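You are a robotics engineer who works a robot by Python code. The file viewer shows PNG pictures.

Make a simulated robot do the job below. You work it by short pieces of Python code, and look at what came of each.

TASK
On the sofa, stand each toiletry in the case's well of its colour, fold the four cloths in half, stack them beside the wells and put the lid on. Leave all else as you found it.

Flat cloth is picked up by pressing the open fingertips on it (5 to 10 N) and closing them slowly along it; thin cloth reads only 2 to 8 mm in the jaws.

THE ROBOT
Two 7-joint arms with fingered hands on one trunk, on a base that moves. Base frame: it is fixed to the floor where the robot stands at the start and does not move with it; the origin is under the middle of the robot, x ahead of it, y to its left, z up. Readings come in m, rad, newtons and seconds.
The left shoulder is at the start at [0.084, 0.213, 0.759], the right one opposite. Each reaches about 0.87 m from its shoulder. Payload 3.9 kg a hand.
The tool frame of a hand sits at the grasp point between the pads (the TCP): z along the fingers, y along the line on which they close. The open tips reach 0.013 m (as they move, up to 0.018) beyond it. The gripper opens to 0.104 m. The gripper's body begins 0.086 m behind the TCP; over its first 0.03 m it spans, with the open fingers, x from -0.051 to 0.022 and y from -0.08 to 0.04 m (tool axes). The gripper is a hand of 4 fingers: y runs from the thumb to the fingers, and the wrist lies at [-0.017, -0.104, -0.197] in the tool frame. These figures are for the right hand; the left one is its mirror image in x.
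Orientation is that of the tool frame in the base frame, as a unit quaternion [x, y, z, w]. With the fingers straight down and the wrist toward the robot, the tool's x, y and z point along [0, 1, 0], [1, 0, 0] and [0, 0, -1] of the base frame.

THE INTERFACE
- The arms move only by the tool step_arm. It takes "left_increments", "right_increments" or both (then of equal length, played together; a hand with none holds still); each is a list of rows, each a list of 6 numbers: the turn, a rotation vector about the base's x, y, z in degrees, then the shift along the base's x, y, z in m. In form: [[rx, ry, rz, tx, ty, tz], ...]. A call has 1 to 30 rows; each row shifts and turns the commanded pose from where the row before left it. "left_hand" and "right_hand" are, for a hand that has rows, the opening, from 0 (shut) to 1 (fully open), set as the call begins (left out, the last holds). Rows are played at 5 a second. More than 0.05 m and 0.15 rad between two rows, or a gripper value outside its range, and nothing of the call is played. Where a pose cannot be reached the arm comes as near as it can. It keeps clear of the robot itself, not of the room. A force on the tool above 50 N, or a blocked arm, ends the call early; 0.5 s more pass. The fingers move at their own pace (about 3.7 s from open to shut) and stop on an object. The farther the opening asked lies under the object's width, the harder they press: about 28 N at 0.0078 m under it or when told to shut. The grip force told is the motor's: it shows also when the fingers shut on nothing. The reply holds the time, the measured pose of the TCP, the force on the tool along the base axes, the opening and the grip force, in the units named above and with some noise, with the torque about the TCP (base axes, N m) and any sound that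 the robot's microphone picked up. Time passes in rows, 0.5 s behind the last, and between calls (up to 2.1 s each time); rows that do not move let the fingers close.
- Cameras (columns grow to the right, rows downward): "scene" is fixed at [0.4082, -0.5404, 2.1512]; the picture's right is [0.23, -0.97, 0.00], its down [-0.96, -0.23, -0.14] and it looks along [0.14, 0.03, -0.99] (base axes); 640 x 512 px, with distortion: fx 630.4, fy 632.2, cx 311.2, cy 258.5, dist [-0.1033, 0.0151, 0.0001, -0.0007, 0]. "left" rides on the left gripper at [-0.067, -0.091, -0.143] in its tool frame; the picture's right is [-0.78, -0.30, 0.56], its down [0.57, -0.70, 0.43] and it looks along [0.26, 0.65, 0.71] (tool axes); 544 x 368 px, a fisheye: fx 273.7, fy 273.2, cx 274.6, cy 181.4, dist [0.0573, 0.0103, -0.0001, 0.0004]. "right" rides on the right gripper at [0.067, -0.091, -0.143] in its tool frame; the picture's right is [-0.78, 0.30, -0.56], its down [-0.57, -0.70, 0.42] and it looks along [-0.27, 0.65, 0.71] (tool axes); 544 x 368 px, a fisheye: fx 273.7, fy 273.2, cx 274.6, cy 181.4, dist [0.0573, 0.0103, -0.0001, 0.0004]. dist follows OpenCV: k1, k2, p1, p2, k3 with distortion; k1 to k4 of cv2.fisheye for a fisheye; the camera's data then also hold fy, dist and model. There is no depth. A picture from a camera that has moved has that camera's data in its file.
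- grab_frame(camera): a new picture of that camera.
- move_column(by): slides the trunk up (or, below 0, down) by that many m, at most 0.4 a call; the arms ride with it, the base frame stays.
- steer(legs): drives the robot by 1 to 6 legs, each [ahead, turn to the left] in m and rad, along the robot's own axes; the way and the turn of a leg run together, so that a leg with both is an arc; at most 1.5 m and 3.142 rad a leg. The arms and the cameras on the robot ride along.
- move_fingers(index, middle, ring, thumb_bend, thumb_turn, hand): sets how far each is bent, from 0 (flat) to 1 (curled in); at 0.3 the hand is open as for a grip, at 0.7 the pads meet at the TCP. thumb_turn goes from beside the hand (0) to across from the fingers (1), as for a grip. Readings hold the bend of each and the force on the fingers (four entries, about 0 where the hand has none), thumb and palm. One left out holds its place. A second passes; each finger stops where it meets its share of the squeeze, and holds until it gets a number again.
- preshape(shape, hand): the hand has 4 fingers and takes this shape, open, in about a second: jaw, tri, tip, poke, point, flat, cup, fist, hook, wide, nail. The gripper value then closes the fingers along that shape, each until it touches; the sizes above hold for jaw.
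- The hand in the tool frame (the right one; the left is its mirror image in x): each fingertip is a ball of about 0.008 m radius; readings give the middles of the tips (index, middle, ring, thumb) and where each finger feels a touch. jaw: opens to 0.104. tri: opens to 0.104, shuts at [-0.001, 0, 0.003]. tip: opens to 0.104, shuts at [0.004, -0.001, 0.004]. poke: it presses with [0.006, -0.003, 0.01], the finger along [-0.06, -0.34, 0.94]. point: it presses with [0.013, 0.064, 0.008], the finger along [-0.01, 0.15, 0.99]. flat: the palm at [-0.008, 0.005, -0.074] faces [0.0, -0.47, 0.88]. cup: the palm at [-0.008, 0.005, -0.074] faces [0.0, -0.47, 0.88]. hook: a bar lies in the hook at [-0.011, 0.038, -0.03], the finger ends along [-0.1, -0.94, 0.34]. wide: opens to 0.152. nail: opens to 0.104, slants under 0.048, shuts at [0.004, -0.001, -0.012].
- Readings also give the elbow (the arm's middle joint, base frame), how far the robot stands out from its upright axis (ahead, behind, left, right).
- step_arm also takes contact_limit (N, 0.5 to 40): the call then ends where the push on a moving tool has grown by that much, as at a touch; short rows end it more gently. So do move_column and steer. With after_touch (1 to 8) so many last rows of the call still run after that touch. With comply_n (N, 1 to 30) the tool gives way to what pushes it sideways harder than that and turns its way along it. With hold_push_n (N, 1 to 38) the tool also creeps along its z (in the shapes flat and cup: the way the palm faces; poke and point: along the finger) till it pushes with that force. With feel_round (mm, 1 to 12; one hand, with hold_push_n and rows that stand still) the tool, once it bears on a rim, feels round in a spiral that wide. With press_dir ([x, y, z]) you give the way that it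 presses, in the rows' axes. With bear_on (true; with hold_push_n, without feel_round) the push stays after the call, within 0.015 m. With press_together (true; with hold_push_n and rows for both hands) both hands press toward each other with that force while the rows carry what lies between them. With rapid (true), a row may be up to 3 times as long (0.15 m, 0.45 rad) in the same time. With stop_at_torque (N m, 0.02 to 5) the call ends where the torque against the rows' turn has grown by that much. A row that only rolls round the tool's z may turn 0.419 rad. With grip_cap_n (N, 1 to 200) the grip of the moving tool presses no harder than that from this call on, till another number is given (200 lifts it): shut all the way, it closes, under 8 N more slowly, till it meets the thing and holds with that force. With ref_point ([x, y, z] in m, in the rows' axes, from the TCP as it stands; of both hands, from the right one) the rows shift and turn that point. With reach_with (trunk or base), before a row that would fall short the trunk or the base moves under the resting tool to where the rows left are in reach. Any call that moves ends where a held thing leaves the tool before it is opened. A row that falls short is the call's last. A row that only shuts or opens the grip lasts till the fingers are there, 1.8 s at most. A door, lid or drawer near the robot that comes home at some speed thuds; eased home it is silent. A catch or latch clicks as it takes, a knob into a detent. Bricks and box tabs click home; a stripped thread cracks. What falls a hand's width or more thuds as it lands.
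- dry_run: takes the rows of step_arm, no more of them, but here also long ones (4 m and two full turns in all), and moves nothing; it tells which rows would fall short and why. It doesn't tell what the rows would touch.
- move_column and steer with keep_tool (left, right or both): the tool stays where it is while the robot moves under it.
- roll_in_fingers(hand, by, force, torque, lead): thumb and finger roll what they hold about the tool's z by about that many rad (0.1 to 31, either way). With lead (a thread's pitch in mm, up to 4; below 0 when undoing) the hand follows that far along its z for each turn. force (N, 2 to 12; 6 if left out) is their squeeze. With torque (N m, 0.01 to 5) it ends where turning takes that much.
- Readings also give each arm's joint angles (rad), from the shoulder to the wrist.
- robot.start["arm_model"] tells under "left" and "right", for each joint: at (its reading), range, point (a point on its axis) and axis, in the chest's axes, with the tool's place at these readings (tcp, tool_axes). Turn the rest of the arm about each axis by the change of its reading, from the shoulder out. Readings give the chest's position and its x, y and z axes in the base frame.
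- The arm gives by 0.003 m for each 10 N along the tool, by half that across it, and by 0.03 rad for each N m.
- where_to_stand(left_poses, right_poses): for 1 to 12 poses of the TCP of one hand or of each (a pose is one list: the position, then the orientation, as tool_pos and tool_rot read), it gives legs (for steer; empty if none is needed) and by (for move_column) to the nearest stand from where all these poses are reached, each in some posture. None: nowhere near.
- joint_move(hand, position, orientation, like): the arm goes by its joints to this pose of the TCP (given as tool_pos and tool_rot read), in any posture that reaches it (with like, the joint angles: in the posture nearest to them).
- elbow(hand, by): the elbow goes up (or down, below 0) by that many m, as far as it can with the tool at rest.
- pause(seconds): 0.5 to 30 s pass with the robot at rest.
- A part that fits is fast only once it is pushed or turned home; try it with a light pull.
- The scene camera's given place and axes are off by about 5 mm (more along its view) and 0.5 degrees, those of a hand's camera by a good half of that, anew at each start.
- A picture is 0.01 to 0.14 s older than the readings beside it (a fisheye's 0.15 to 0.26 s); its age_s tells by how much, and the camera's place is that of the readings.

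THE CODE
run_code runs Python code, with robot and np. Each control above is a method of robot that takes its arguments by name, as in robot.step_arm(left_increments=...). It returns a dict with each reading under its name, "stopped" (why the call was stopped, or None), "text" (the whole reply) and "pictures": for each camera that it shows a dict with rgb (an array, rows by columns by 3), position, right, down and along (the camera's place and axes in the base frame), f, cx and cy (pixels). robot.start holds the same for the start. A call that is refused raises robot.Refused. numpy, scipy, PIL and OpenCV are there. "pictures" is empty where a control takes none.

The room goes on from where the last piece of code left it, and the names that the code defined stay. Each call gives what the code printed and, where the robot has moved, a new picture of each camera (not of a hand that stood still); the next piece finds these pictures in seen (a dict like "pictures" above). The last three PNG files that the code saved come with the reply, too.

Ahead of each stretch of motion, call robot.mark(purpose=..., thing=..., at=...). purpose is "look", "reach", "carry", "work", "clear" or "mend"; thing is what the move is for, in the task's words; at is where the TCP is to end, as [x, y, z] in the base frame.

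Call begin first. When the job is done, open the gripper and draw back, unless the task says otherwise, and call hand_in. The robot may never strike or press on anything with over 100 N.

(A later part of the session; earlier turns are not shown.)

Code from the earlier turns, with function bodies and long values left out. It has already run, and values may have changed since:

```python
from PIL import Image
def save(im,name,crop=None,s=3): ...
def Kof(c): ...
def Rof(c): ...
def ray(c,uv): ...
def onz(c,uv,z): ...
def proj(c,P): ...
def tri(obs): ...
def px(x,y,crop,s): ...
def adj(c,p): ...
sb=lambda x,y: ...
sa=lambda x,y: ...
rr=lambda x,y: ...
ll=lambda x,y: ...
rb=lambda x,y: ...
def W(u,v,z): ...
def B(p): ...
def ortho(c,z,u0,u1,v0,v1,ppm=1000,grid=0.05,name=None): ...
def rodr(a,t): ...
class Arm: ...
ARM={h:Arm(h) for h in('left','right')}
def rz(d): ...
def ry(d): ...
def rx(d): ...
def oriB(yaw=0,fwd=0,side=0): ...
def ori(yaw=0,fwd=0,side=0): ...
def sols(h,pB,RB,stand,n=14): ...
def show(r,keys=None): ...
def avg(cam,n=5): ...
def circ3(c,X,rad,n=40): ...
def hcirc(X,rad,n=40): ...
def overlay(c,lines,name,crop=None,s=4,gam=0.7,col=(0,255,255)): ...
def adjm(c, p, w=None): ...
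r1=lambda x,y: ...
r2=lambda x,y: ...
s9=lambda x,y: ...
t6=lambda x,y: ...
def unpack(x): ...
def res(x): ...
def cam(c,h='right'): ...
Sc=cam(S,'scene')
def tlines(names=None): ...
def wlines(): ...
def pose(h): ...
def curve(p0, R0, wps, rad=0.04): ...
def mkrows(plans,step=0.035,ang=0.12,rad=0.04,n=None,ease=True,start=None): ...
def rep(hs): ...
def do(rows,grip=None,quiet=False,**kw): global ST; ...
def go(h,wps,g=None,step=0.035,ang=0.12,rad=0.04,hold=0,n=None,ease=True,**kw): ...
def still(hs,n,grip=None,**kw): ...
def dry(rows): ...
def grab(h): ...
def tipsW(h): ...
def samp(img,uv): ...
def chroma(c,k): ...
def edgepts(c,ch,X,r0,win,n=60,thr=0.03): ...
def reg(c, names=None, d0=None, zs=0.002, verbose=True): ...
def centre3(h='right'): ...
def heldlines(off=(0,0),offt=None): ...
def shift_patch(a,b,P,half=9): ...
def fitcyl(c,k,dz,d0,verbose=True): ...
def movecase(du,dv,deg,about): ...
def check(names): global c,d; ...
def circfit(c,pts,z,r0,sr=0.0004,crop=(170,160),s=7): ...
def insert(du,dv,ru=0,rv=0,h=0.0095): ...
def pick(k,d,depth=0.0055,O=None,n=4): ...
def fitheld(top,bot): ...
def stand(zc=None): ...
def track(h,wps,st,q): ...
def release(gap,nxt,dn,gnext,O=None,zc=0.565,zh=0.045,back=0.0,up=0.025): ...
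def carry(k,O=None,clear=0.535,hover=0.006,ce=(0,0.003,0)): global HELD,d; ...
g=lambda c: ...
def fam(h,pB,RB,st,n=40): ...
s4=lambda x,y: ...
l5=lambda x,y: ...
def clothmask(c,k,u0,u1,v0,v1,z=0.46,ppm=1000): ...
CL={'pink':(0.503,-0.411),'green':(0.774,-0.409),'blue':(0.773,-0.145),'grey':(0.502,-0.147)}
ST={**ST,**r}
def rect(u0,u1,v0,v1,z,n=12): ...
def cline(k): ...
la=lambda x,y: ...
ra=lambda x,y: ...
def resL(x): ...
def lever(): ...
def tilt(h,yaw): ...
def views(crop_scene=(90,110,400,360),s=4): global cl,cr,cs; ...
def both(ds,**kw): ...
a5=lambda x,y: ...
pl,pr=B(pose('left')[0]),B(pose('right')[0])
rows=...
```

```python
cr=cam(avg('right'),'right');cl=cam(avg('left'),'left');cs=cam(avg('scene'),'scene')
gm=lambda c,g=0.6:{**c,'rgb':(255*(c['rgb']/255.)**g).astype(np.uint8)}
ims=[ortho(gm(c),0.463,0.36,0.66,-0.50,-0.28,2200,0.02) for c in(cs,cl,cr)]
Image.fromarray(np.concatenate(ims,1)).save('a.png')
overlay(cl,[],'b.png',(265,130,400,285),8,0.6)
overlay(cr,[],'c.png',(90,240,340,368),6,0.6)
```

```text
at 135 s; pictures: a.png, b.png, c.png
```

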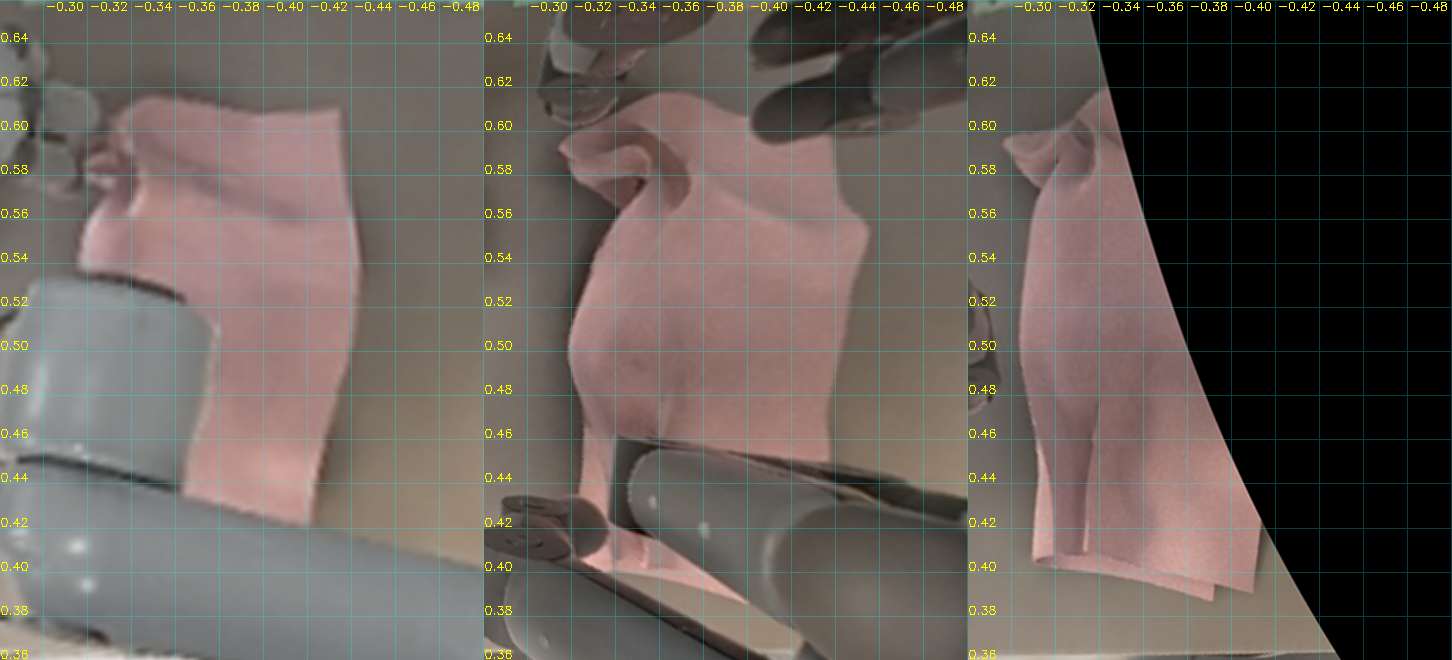

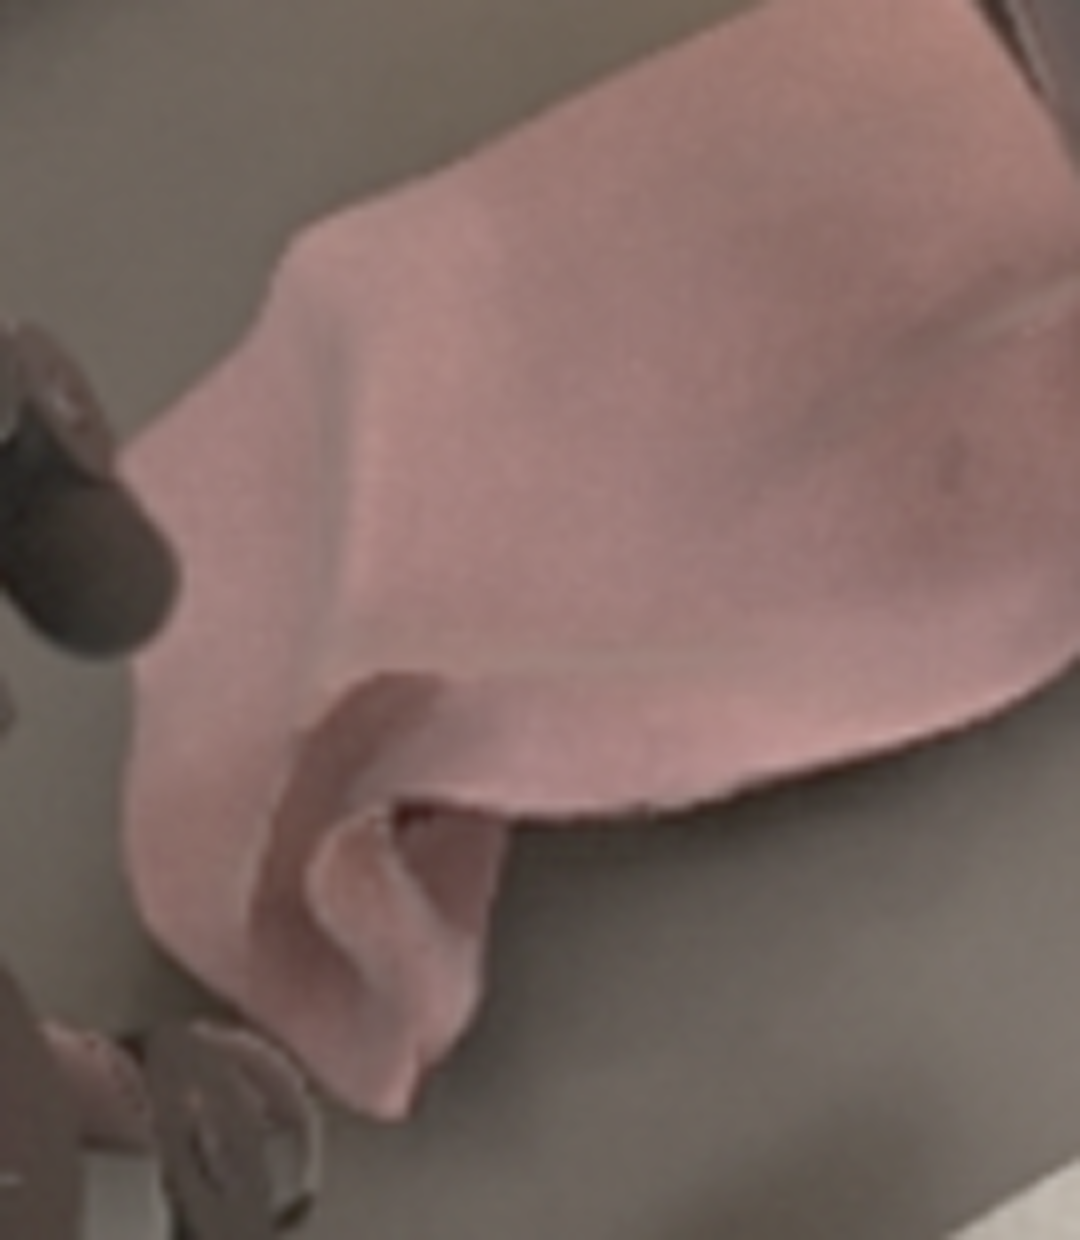

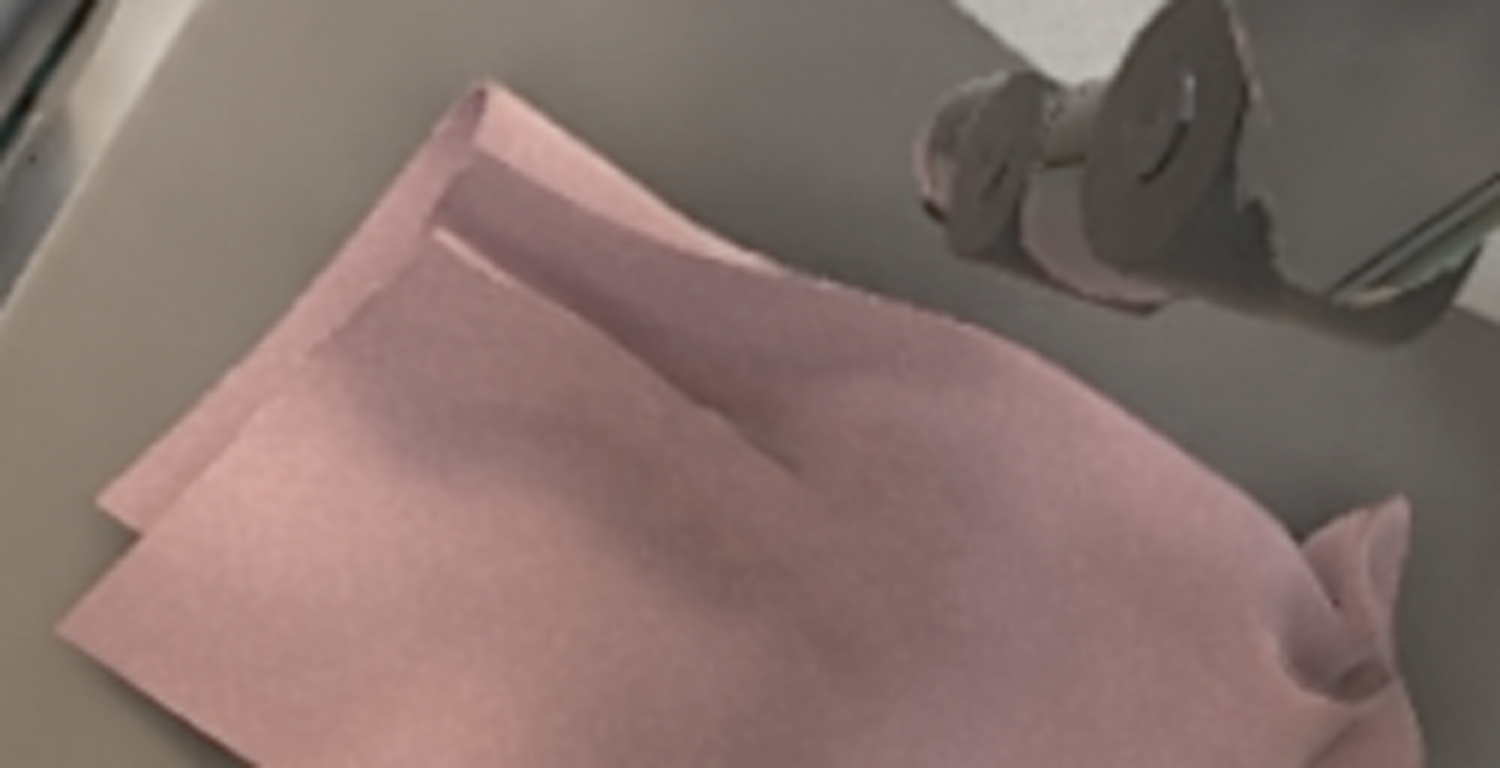

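```python
def body(h,q,st):
    u0,v0,hd,zc=st;A=ARM[h];p,Rm,ps,ax=A.fk(q);T=lambda X:np.array(X)@rz(hd).T+[u0,v0,zc]
    fe=ps[4]+ax[4]*((ps[5]-ps[4])@ax[4]);a6=ps[5]-fe;a6/=np.linalg.norm(a6);sx=-1 if h=='left' else 1
    caps=[('upper',ps[1],ps[3],0.05,0.05),('fore',ps[3],fe,0.05,0.036),('wrist',fe-a6*0.005,ps[5]-a6*0.005,0.04,0.045),('hand',ps[5],p+Rm@np.array([-0.013*sx,-0.01,-0.085]),0.04,0.035),('cam',p+Rm@np.array([0.067*sx,-0.095,-0.15]),p+Rm@np.array([0.067*sx,-0.105,-0.165]),0.018,0.018)]
    return [(n,T(np.linspace(a,b,12)),np.linspace(r0,r1,12)) for n,a,b,r0,r1 in caps]
def sdbox(P,lo,hi,r):
    lo=np.array(lo)+r;hi=np.array(hi)-r;dd=np.maximum(lo-P,P-hi);return np.linalg.norm(np.maximum(dd,0),axis=1)+np.minimum(dd.max(1),0)-r
def clear(h,q,st):
    o={}
    for n,P,rr in body(h,q,st):
        o[n]=min((sdbox(P,(0.335,0.018,-1),(2,0.2,0.755),0.035)-rr).min(),(sdbox(P,(0.335,-1.3,-1),(2,-1.07,0.755),0.035)-rr).min(),(sdbox(P,(0.915,-2,-1),(2,2,1.0),0.035)-rr).min())
    k=min(o,key=o.get);return round(float(o[k]),3),k
L=[]
for h in('left','right'):
    for n,P,rr in body(h,ST[h+'_joint angles'],stand()):
        for X,r_ in list(zip(P,rr))[::11]+[(P[6],rr[6])]: L.append(circ3(cs,W(*X),r_))
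overlay(cs,L,'a.png',(0,170,400,480),3.3,0.8)
for nm,p,o,zc in[('grey',(0.597,-0.149,0.473),(-90,0),None),('grey shifted',(0.597,-0.19,0.473),(-90,0),None),('blue',(0.862,-0.147,0.473),(-80,30),0.72)]:
    s,b=fam('left',p,oriB(*o),stand(zc),80);s=[a for a in s if a[1][4]>0 and a[1][5]<0.1 and a[1][6]<0.5];print(nm,b)
    for m,q,el in sorted(s,key=lambda a:a[2][2])[::2]:print('   ',round(m,2),q.round(2),el.round(2),clear('left',q,stand(zc)))
wps=[(np.array([0.5715,-0.298,0.567])*(1-t)+np.array([0.597,-0.149,0.473])*t,oriB(-90)) for t in np.linspace(0,1,8)]
q,e,el=track('left',wps,stand(),ST['left_joint angles'])[-1];print('min-norm',q,el,clear('left',q,stand()))
```

```text
grey 7.537195284045707e-06
    0.18 [ 0.43 -0.07  0.48  1.3   0.41 -1.83 -1.78] [ 0.3  -0.19  0.71] (0.021, 'wrist')
    0.16 [ 0.52 -0.16  0.66  1.27  0.23 -1.85 -1.89] [ 0.32 -0.22  0.72] (0.021, 'wrist')
    0.64 [ 0.32  0.64 -0.36  1.41  1.34 -1.37 -1.38] [ 0.27 -0.02  0.75] (0.013, 'fore')
    0.76 [ 0.37  0.77 -0.53  1.42  1.49 -1.25 -1.36] [0.28 0.   0.77] (0.001, 'fore')
    0.83 [ 0.42  0.84 -0.64  1.43  1.59 -1.18 -1.36] [0.29 0.02 0.79] (-0.001, 'fore')
grey shifted 8.759548029746257e-06
    0.3 [ 0.31  0.07  0.15  1.39  0.69 -1.71 -1.55] [ 0.27 -0.16  0.69] (0.063, 'wrist')
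    0.37 [ 0.28  0.2  -0.    1.41  0.86 -1.63 -1.47] [ 0.27 -0.12  0.7 ] (0.063, 'wrist')
    0.21 [ 0.41 -0.14  0.43  1.34  0.38 -1.8  -1.73] [ 0.29 -0.22  0.71] (0.062, 'wrist')
    0.84 [ 0.42  0.78 -0.64  1.48  1.5  -1.17 -1.26] [0.29 0.   0.77] (0.007, 'fore')
    0.86 [ 0.82  1.01 -1.29  1.47  2.   -0.81 -1.34] [0.35 0.03 0.87] (0.043, 'fore')
    0.53 [ 1.09  1.01 -1.65  1.44  2.34 -0.68 -1.5 ] [0.38 0.01 0.91] (0.063, 'wrist')
    0.09 [ 1.31  0.92 -1.99  1.35  2.77 -0.62 -1.76] [ 0.41 -0.02  0.95] (0.062, 'wrist')
blue 2.5435284667979828e-05
    0.61 [ 1.    0.27  0.32  0.88  0.74 -1.4  -1.67] [ 0.43 -0.14  0.6 ] (0.018, 'wrist')
    0.51 [ 1.16  0.11  0.82  0.79  0.28 -1.47 -1.86] [ 0.44 -0.18  0.63] (0.018, 'wrist')
    0.49 [ 1.2   0.09  0.92  0.77  0.19 -1.47 -1.9 ] [ 0.45 -0.19  0.64] (0.018, 'wrist')
    0.93 [ 1.03  0.77 -0.66  0.97  1.68 -1.   -1.48] [ 0.41 -0.04  0.65] (0.004, 'upper')
    0.51 [ 1.34  0.9  -1.36  0.9   2.36 -0.79 -1.66] [ 0.42 -0.03  0.73] (0.001, 'upper')
min-norm [ 0.8615  1.0622 -1.3492  1.4086  2.1422 -0.8325 -1.4905] [0.3447 0.0342 0.8827] (0.022, 'wrist')
at 135 s; pictures: a.png
```

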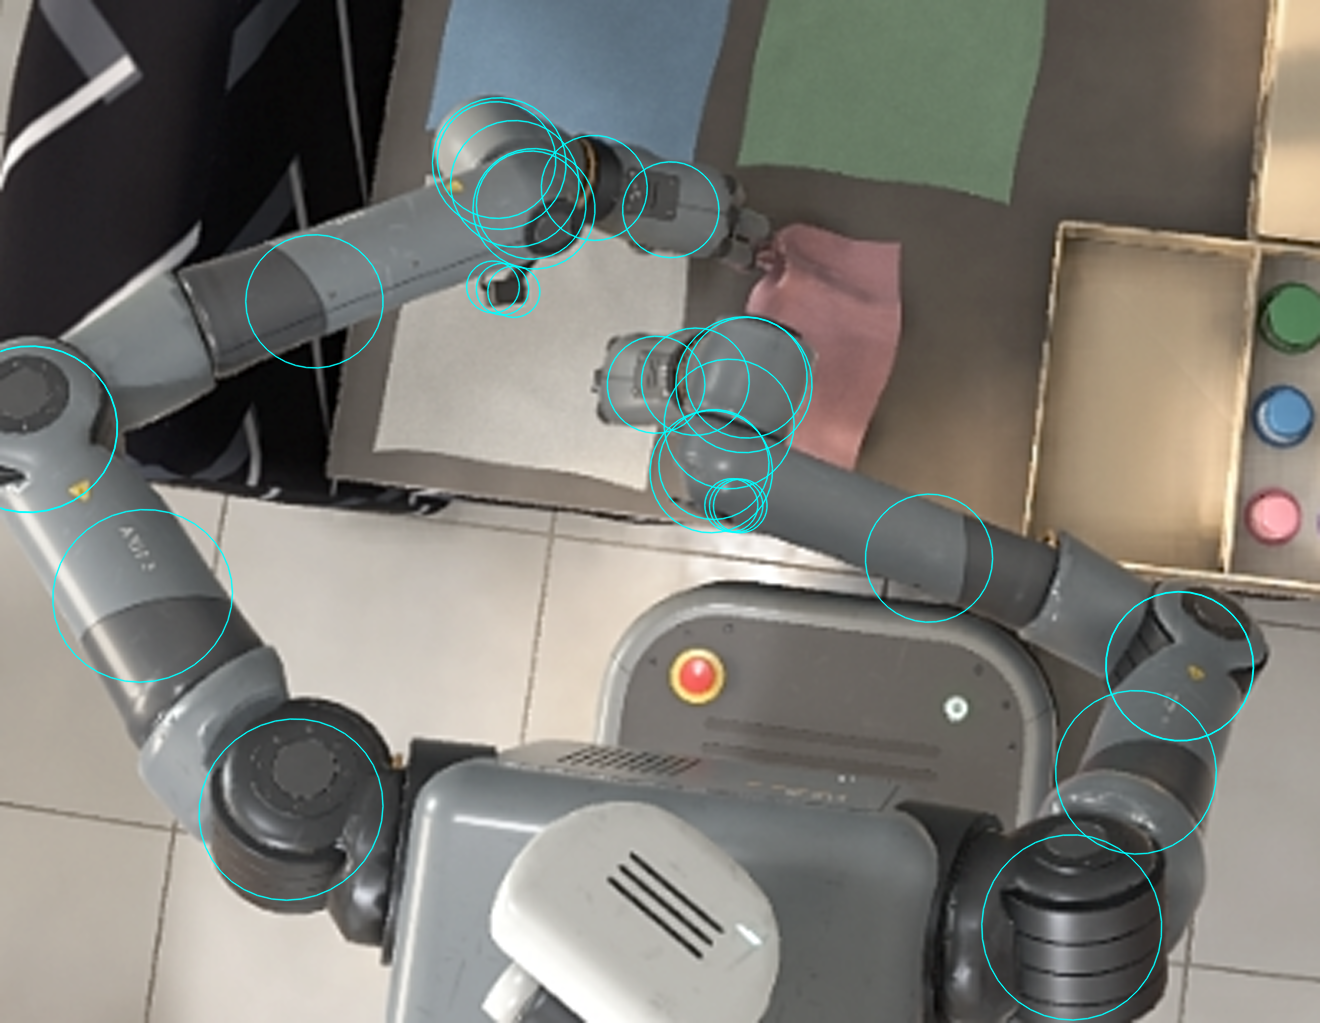

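```python
cu,cv=CL['grey']
robot.mark(purpose='reach',thing='grey cloth',at=list(W(cu,cv,0.473)))
rows=mkrows({'left':[(W(0.595,-0.165,0.55),ori(-90,0,-0.3)),(W(0.595,-0.158,0.525),None)],'right':[(W(0.408,-0.146,0.55),ori(90,0,0.3)),(W(0.408,-0.139,0.52),None)]},step=0.03)
dry(rows)
do(rows,{'left':0.47,'right':0.47})
print(clear('left',ST['left_joint angles'],stand()))
cl=grab('left');cr=grab('right')
def ortho3(u0,u1,v0,v1,z=0.4592,ppm=1700,cams=None,name='a.png'):
    ims=[ortho(gm(c),z,u0,u1,v0,v1,ppm,0.02) for c in(cams or (Sc,cl,cr))];Image.fromarray(np.concatenate(ims,1)).save(name)
ortho3(0.36,0.68,-0.29,0.0)
overlay(cl,[cline('blue')],'b.png',(144,68,544,368),3,0.6)
overlay(cr,[],'c.png',(0,68,400,368),3,0.6)
```

```text
every row is in reach
left fingertips at the last pose, as now bent (base frame): [[0.602, -0.119, 0.521], [0.622, -0.117, 0.521], [0.638, -0.083, 0.579], [0.606, -0.067, 0.522]]
right fingertips at the last pose, as now bent (base frame): [[0.409, -0.07, 0.516], [0.429, -0.068, 0.516], [0.451, -0.098, 0.574], [0.423, -0.119, 0.517]]
t 136.5 stopped None ["left joints allow a turn about the tool's z of: [2.269, -0.524]", "right joints allow a turn about the tool's z of: [0.349, -1.047]"]
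  left B [ 0.5945 -0.1577  0.5255] F [-0.2, 0.1, 0.4] gap 0.0462 grip 0.0 ff [0.0, 0.0, 0.0, 0.0, 0.0, 0.0] q [0.923, 1.176, -1.344, 1.58, 2.128, -0.848, -1.372] elb [0.34 0.05 0.91]
  right B [ 0.4082 -0.1387  0.5199] F [0.0, -0.2, -0.5] gap 0.0475 grip 0.0 ff [0.1, 0.0, 0.0, 0.1, 0.0, 0.1] q [0.553, -0.016, -1.271, 1.531, 0.593, -1.011, -0.129] elb [ 0.31 -0.58  0.72]
(0.03, 'wrist')
at 136 s; pictures: scene, right, left, a.png, b.png, c.png
```

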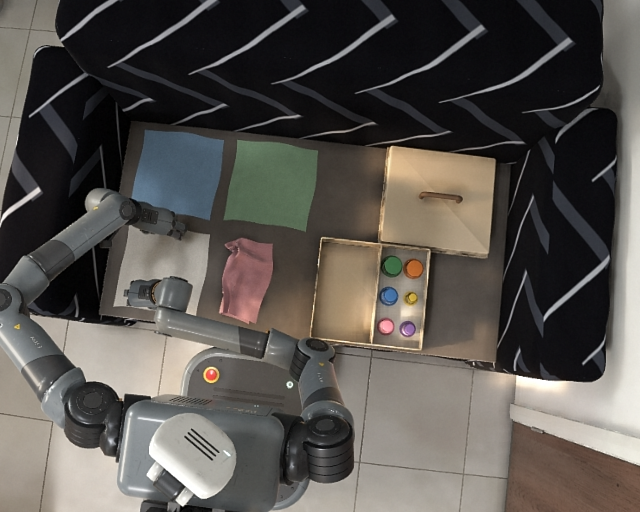

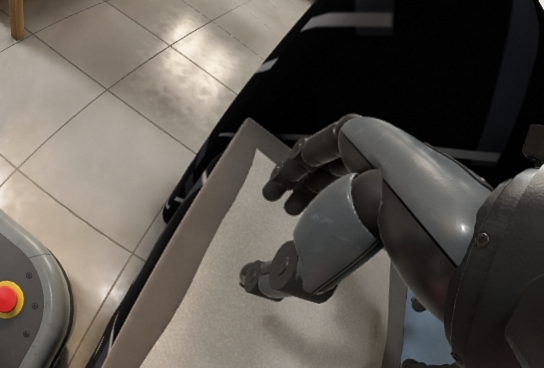

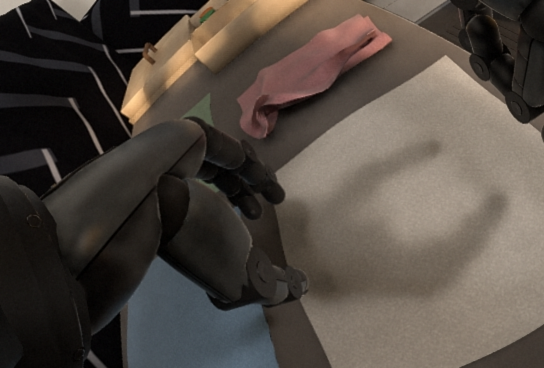

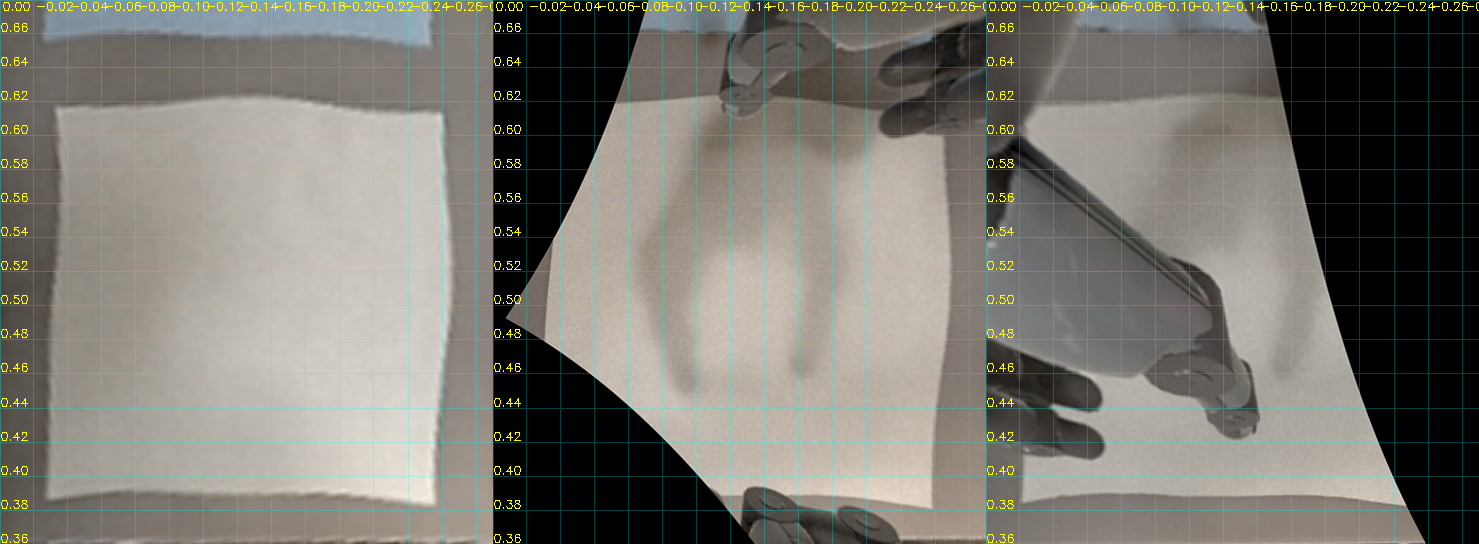

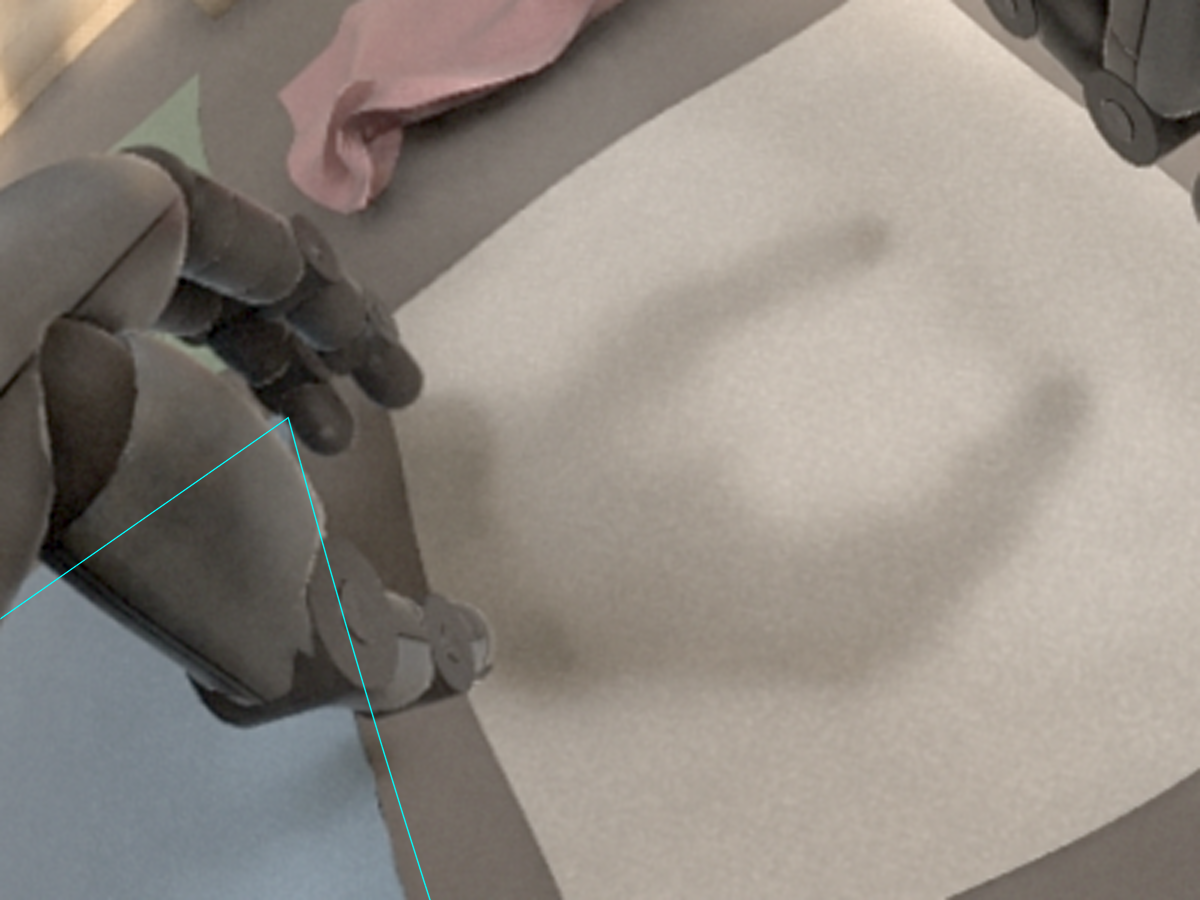

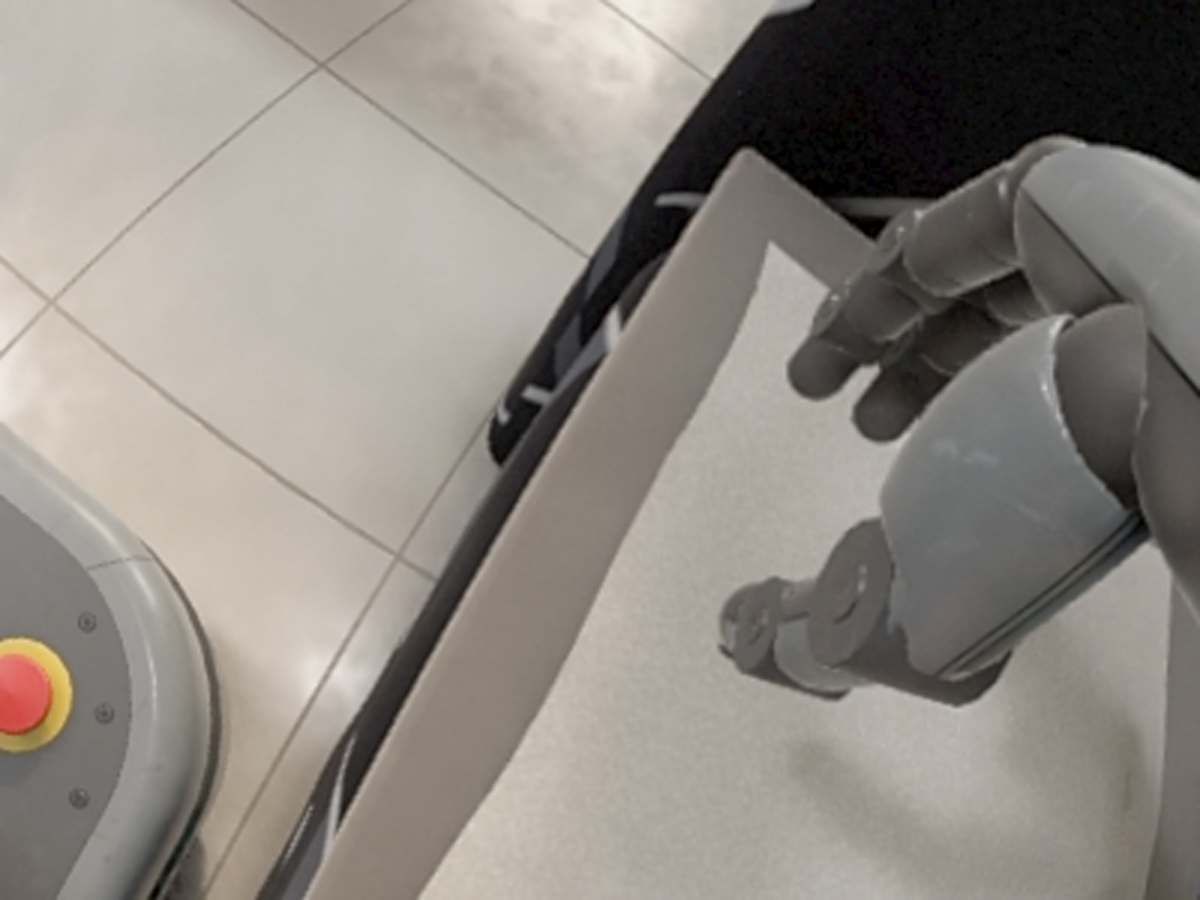

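```python
robot.mark(purpose='work',thing='grey cloth',at=list(W(cu,cv,0.474)))
rows=mkrows({'left':[(W(0.598,-0.149,0.50),None),(W(0.598,-0.149,0.480),None)],'right':[(W(0.412,-0.134,0.497),None),(W(0.412,-0.134,0.477),None)]},step=0.018)
do(rows);print(clear('left',ST['left_joint angles'],stand()))
still(['left','right'],5,hold_push_n=6);lever()
assert min(ST['left_force'][2],ST['right_force'][2])>3
still(['left','right'],10,{'left':0,'right':0},hold_push_n=6,grip_cap_n=13)
lever();print(ST['left_fingertips'],ST['right_fingertips'])
cl=grab('left');cr=grab('right')
overlay(cl,[],'a.png',(204,0,544,368),3.5,0.6);overlay(cr,[],'b.png',(100,110,440,368),3.5,0.6)
```

```text
t 137.7 stopped None ["left joints allow a turn about the tool's z of: [2.269, -0.524]", "right joints allow a turn about the tool's z of: [0.349, -0.698]"]
  left B [ 0.598  -0.1498  0.4795] F [0.2, 0.1, 0.3] gap 0.0462 grip 0.2 ff [0.1, 0.0, 0.0, 0.0, 0.0, 0.1] q [0.86, 1.066, -1.333, 1.415, 2.133, -0.852, -1.477] elb [0.34 0.03 0.88]
  right B [ 0.4116 -0.1339  0.4766] F [0.0, 0.0, -0.2] gap 0.0475 grip 0.0 ff [0.1, 0.0, 0.1, 0.0, 0.1, 0.0] q [0.616, -0.026, -1.367, 1.382, 0.649, -0.845, -0.106] elb [ 0.32 -0.57  0.73]
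(0.022, 'wrist')
t 139.0 stopped None ["left joints allow a turn about the tool's z of: [2.269, -0.524]", "right joints allow a turn about the tool's z of: [0.349, -0.698]"]
  left B [ 0.5983 -0.1501  0.4753] F [-1.7, 1.1, 5.9] gap 0.0478 grip 0.0 ff [0.0, 0.1, 0.1, 0.0, 0.0, 0.1] q [0.852, 1.051, -1.325, 1.393, 2.136, -0.855, -1.492] elb [0.34 0.03 0.88]
  right B [ 0.4118 -0.1334  0.4731] F [0.9, -0.5, 6.4] gap 0.0486 grip 0.1 ff [0.0, 0.0, 0.0, 0.0, 0.0, 0.1] q [0.614, -0.033, -1.368, 1.365, 0.649, -0.833, -0.113] elb [ 0.32 -0.57  0.73]
lever v,u,Fz {'left': (-0.033, 0.002, 5.9), 'right': (-0.025, -0.014, 6.4)}
t 143.4 stopped None ["left joints allow a turn about the tool's z of: [2.269, -0.524]", "right joints allow a turn about the tool's z of: [0.349, -0.698]"]
  left B [ 0.5981 -0.1505  0.4749] F [-0.4, -0.8, 6.1] gap 0.0003 grip 12.9 ff [0.0, 0.0, 0.0, 0.1, 0.0, 0.0] q [0.852, 1.052, -1.326, 1.398, 2.129, -0.85, -1.485] elb [0.34 0.03 0.88]
  right B [ 0.4119 -0.1336  0.4729] F [1.1, -1.4, 6.3] gap 0.0 grip 13.1 ff [0.0, 0.1, 0.0, 0.0, 0.0, 0.1] q [0.614, -0.033, -1.37, 1.365, 0.648, -0.833, -0.113] elb [ 0.32 -0.57  0.73]
lever v,u,Fz {'left': (0.006, -0.008, 6.1), 'right': (-0.016, -0.0, 6.3)}
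[[-0.0067, 0.001, 0.0025], [0.0109, 0.0002, 0.0026], [0.0303, -0.0053, -0.0637], [0.0001, -0.0158, 0.0026]] [[0.0068, -0.0033, 0.0025], [-0.0108, -0.0025, 0.0021], [-0.0305, -0.0042, -0.0643], [-0.0001, -0.0195, 0.0017]]
at 143 s; pictures: scene, right, left, a.png, b.png
```

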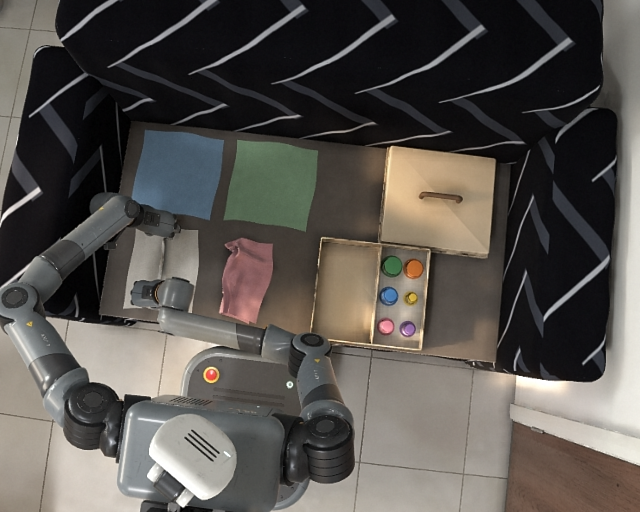

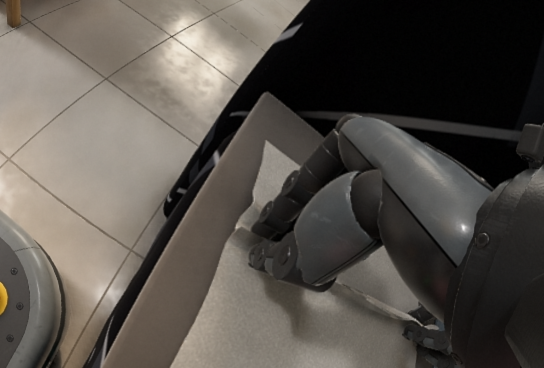

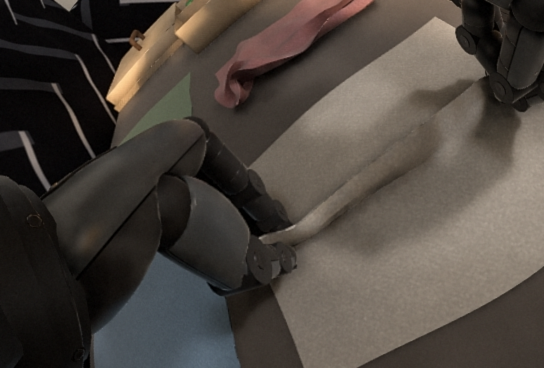

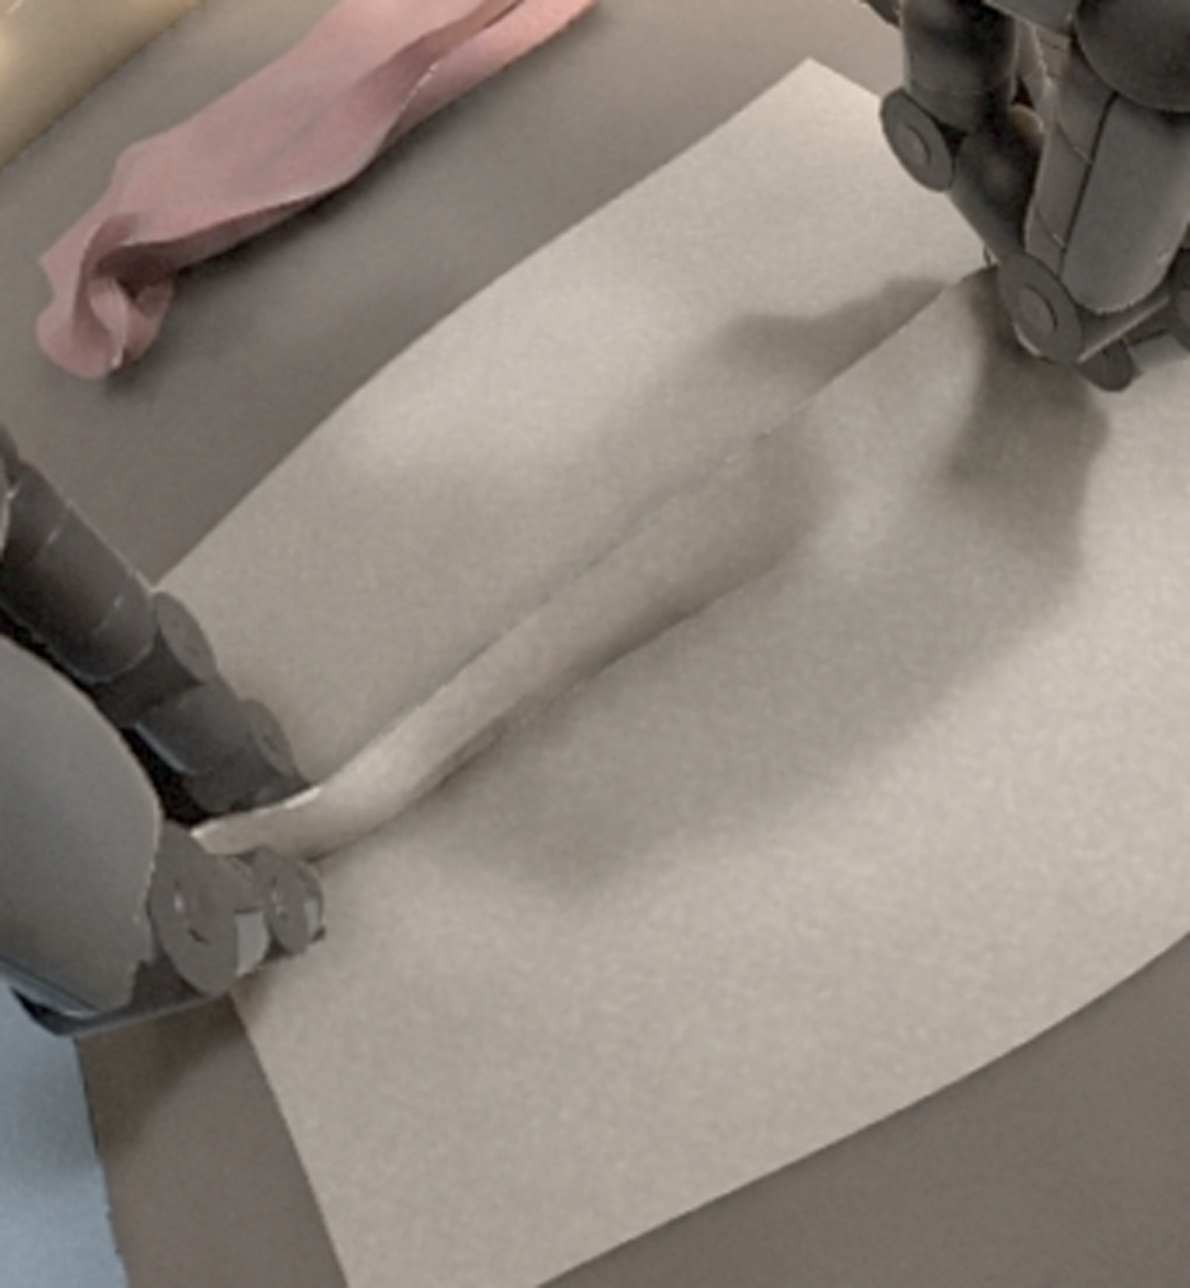

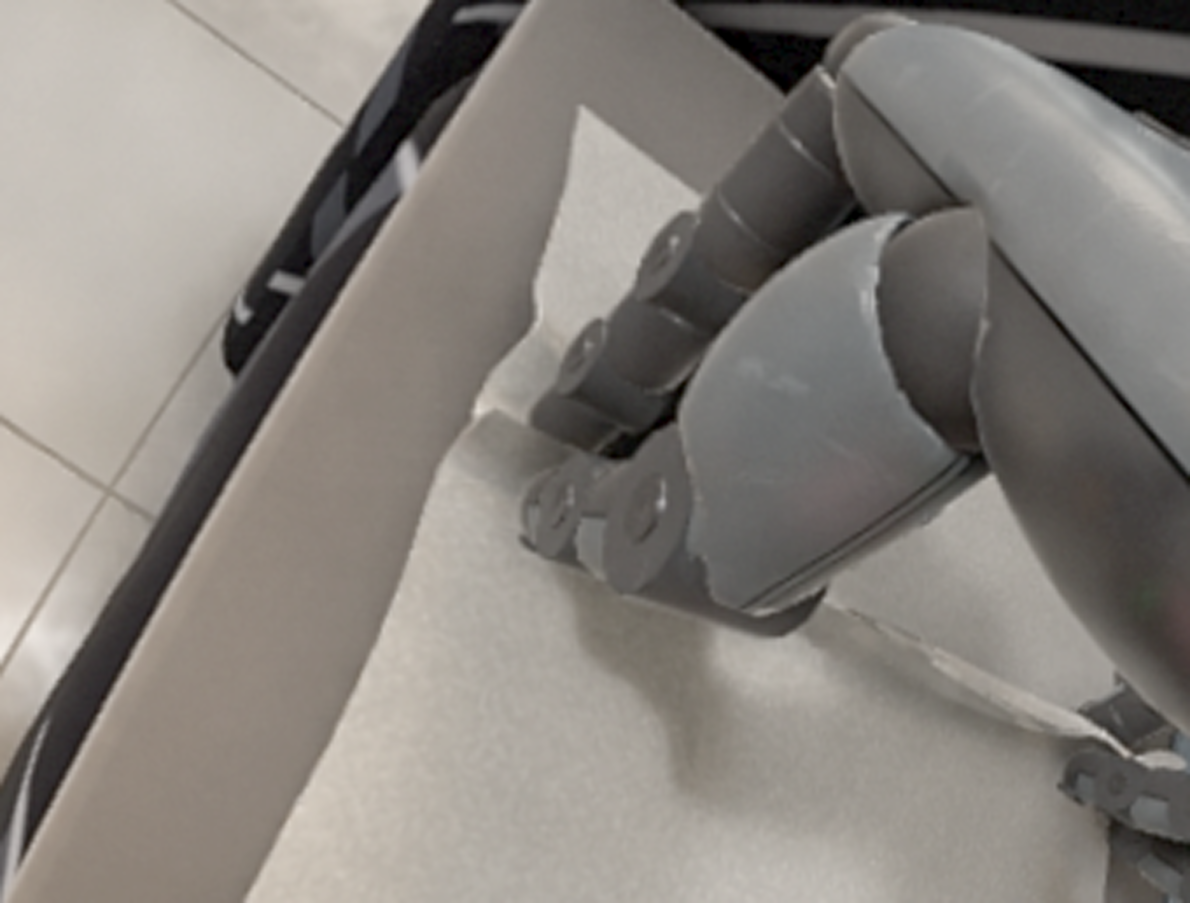

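```python
cs=cam(avg('scene'),'scene');cr=cam(avg('right'),'right')
ortho3(0.36,0.68,-0.29,0.0,cams=(cs,cl,cr))
overlay(cr,[circ3(cr,t,0.008) for t in tipsW('right')[[0,1,3]]],'b.png',(205,180,305,290),11,0.55)
```

```text
at 143 s; pictures: a.png, b.png
```

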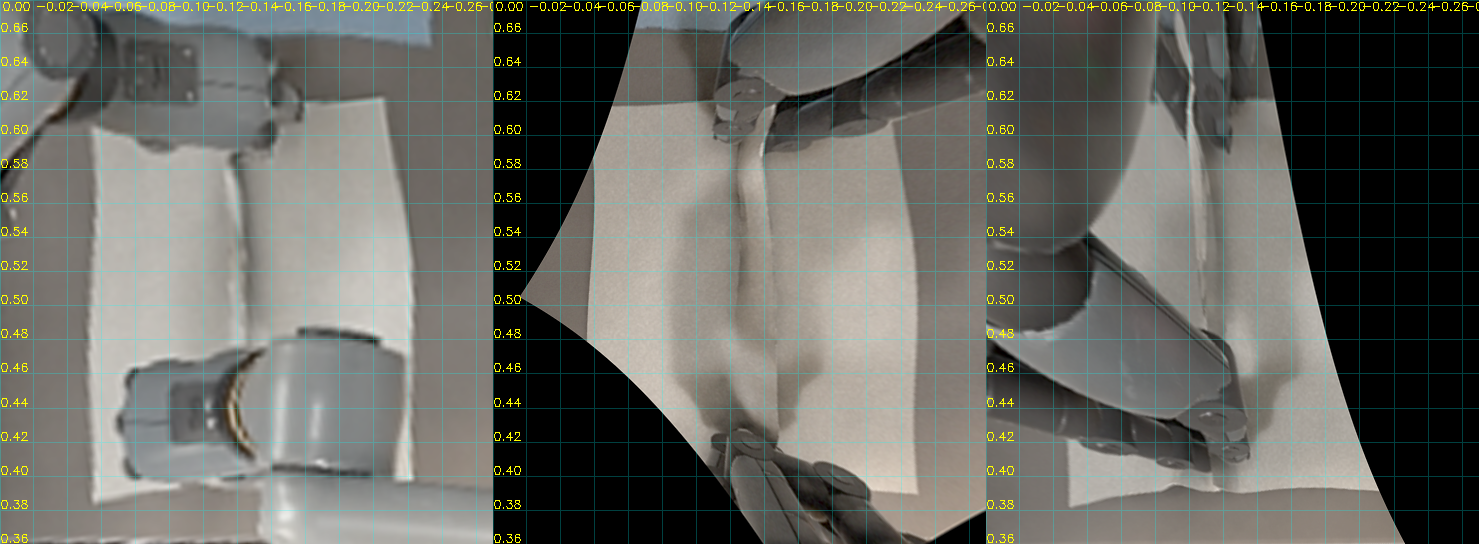

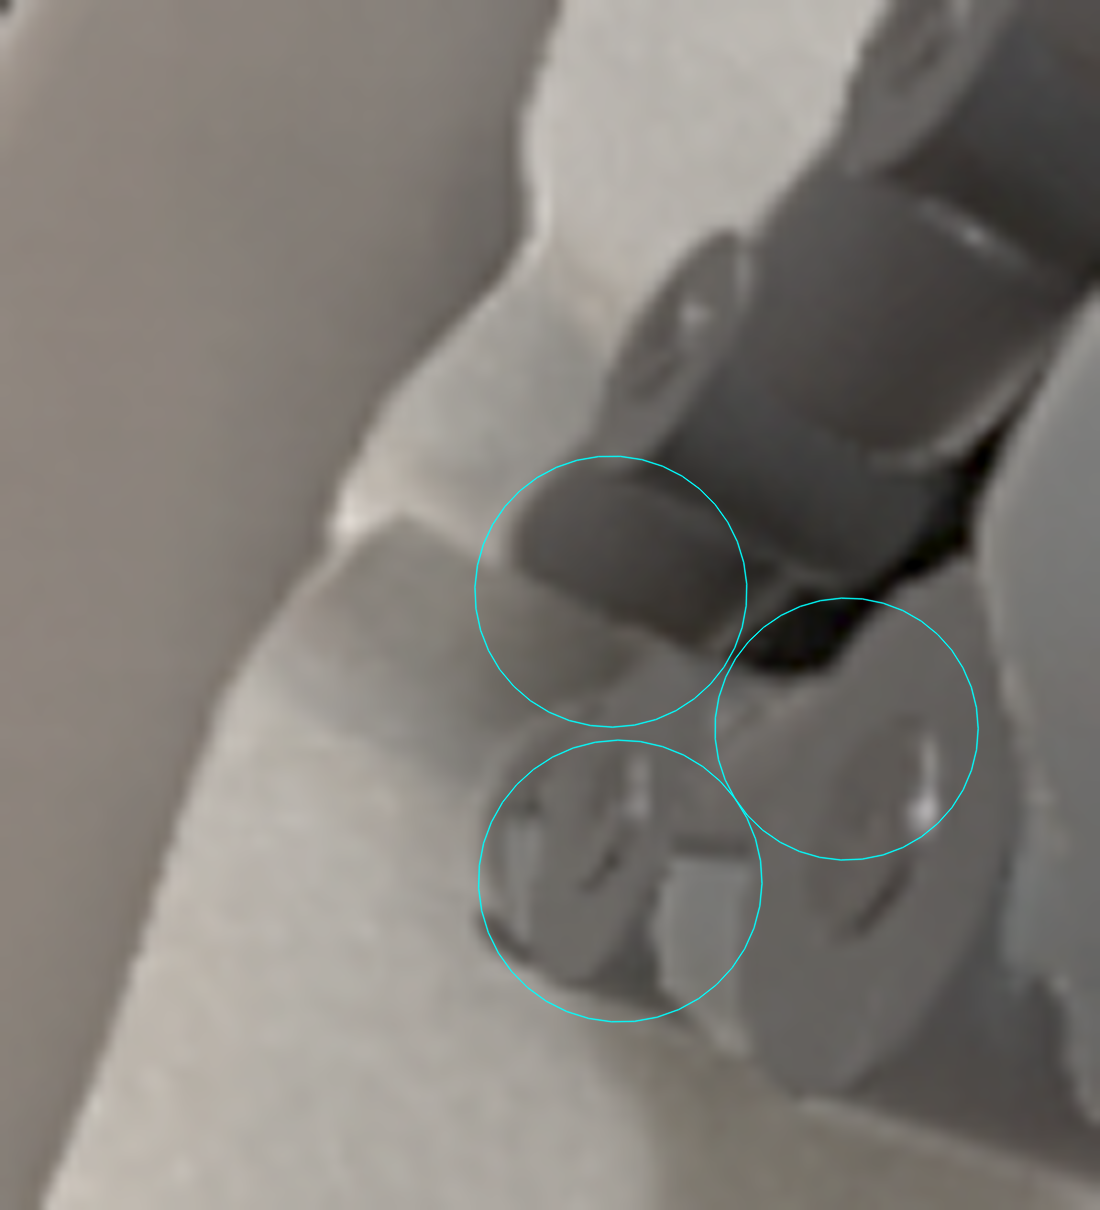

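```python
def lift(dl,dr,H=0.118,**kw):
    zs=np.array([0.003,0.006,0.009,0.013,0.017,0.02,0.02,0.018,0.012]);zs=zs/zs.sum()*H;f=np.array([0,0,0,.05,.1,.2,.25,.25,.15])
    return do({'left':[[0,0,0,*W(dl[0]*a,dl[1]*a,z)] for z,a in zip(zs,f)],'right':[[0,0,0,*W(dr[0]*a,dr[1]*a,z)] for z,a in zip(zs,f)]},**kw)
lift((0,-0.012),(-0.003,-0.003))
print(ST['left_fingertips'],ST['right_fingertips'],clear('left',ST['left_joint angles'],stand()))
cl=grab('left');cr=grab('right')
overlay(cl,[],'a.png',(204,0,544,368),3.5,0.6);overlay(cr,[],'b.png',(100,110,440,368),3.5,0.6)
```

```text
t 145.6 stopped None ["left joints allow a turn about the tool's z of: [2.443, -0.524]", "right joints allow a turn about the tool's z of: [0.698, -1.222]"]
  left B [ 0.5969 -0.1616  0.5906] F [-2.1, -0.3, 0.1] gap 0.0 grip 13.6 ff [0.1, 0.1, 0.0, 0.1, 0.1, 0.0] q [0.988, 1.286, -1.299, 1.717, 2.128, -0.906, -1.264] elb [0.32 0.06 0.95]
  right B [ 0.4091 -0.137   0.5883] F [2.2, 0.5, -0.7] gap 0.0 grip 12.7 ff [0.1, 0.0, 0.0, 0.0, 0.0, 0.0] q [0.691, 0.03, -1.257, 1.688, 0.667, -1.112, 0.003] elb [ 0.35 -0.58  0.74]
[[-0.0067, 0.001, 0.0025], [0.0109, 0.0002, 0.0026], [0.0303, -0.0053, -0.0637], [0.0012, -0.0146, 0.0019]] [[0.0068, -0.0033, 0.0025], [-0.0107, -0.0019, 0.0022], [-0.0305, -0.0042, -0.0643], [-0.0016, -0.0171, 0.0019]] (0.054, 'wrist')
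at 147 s; pictures: scene, right, left, a.png, b.png
```

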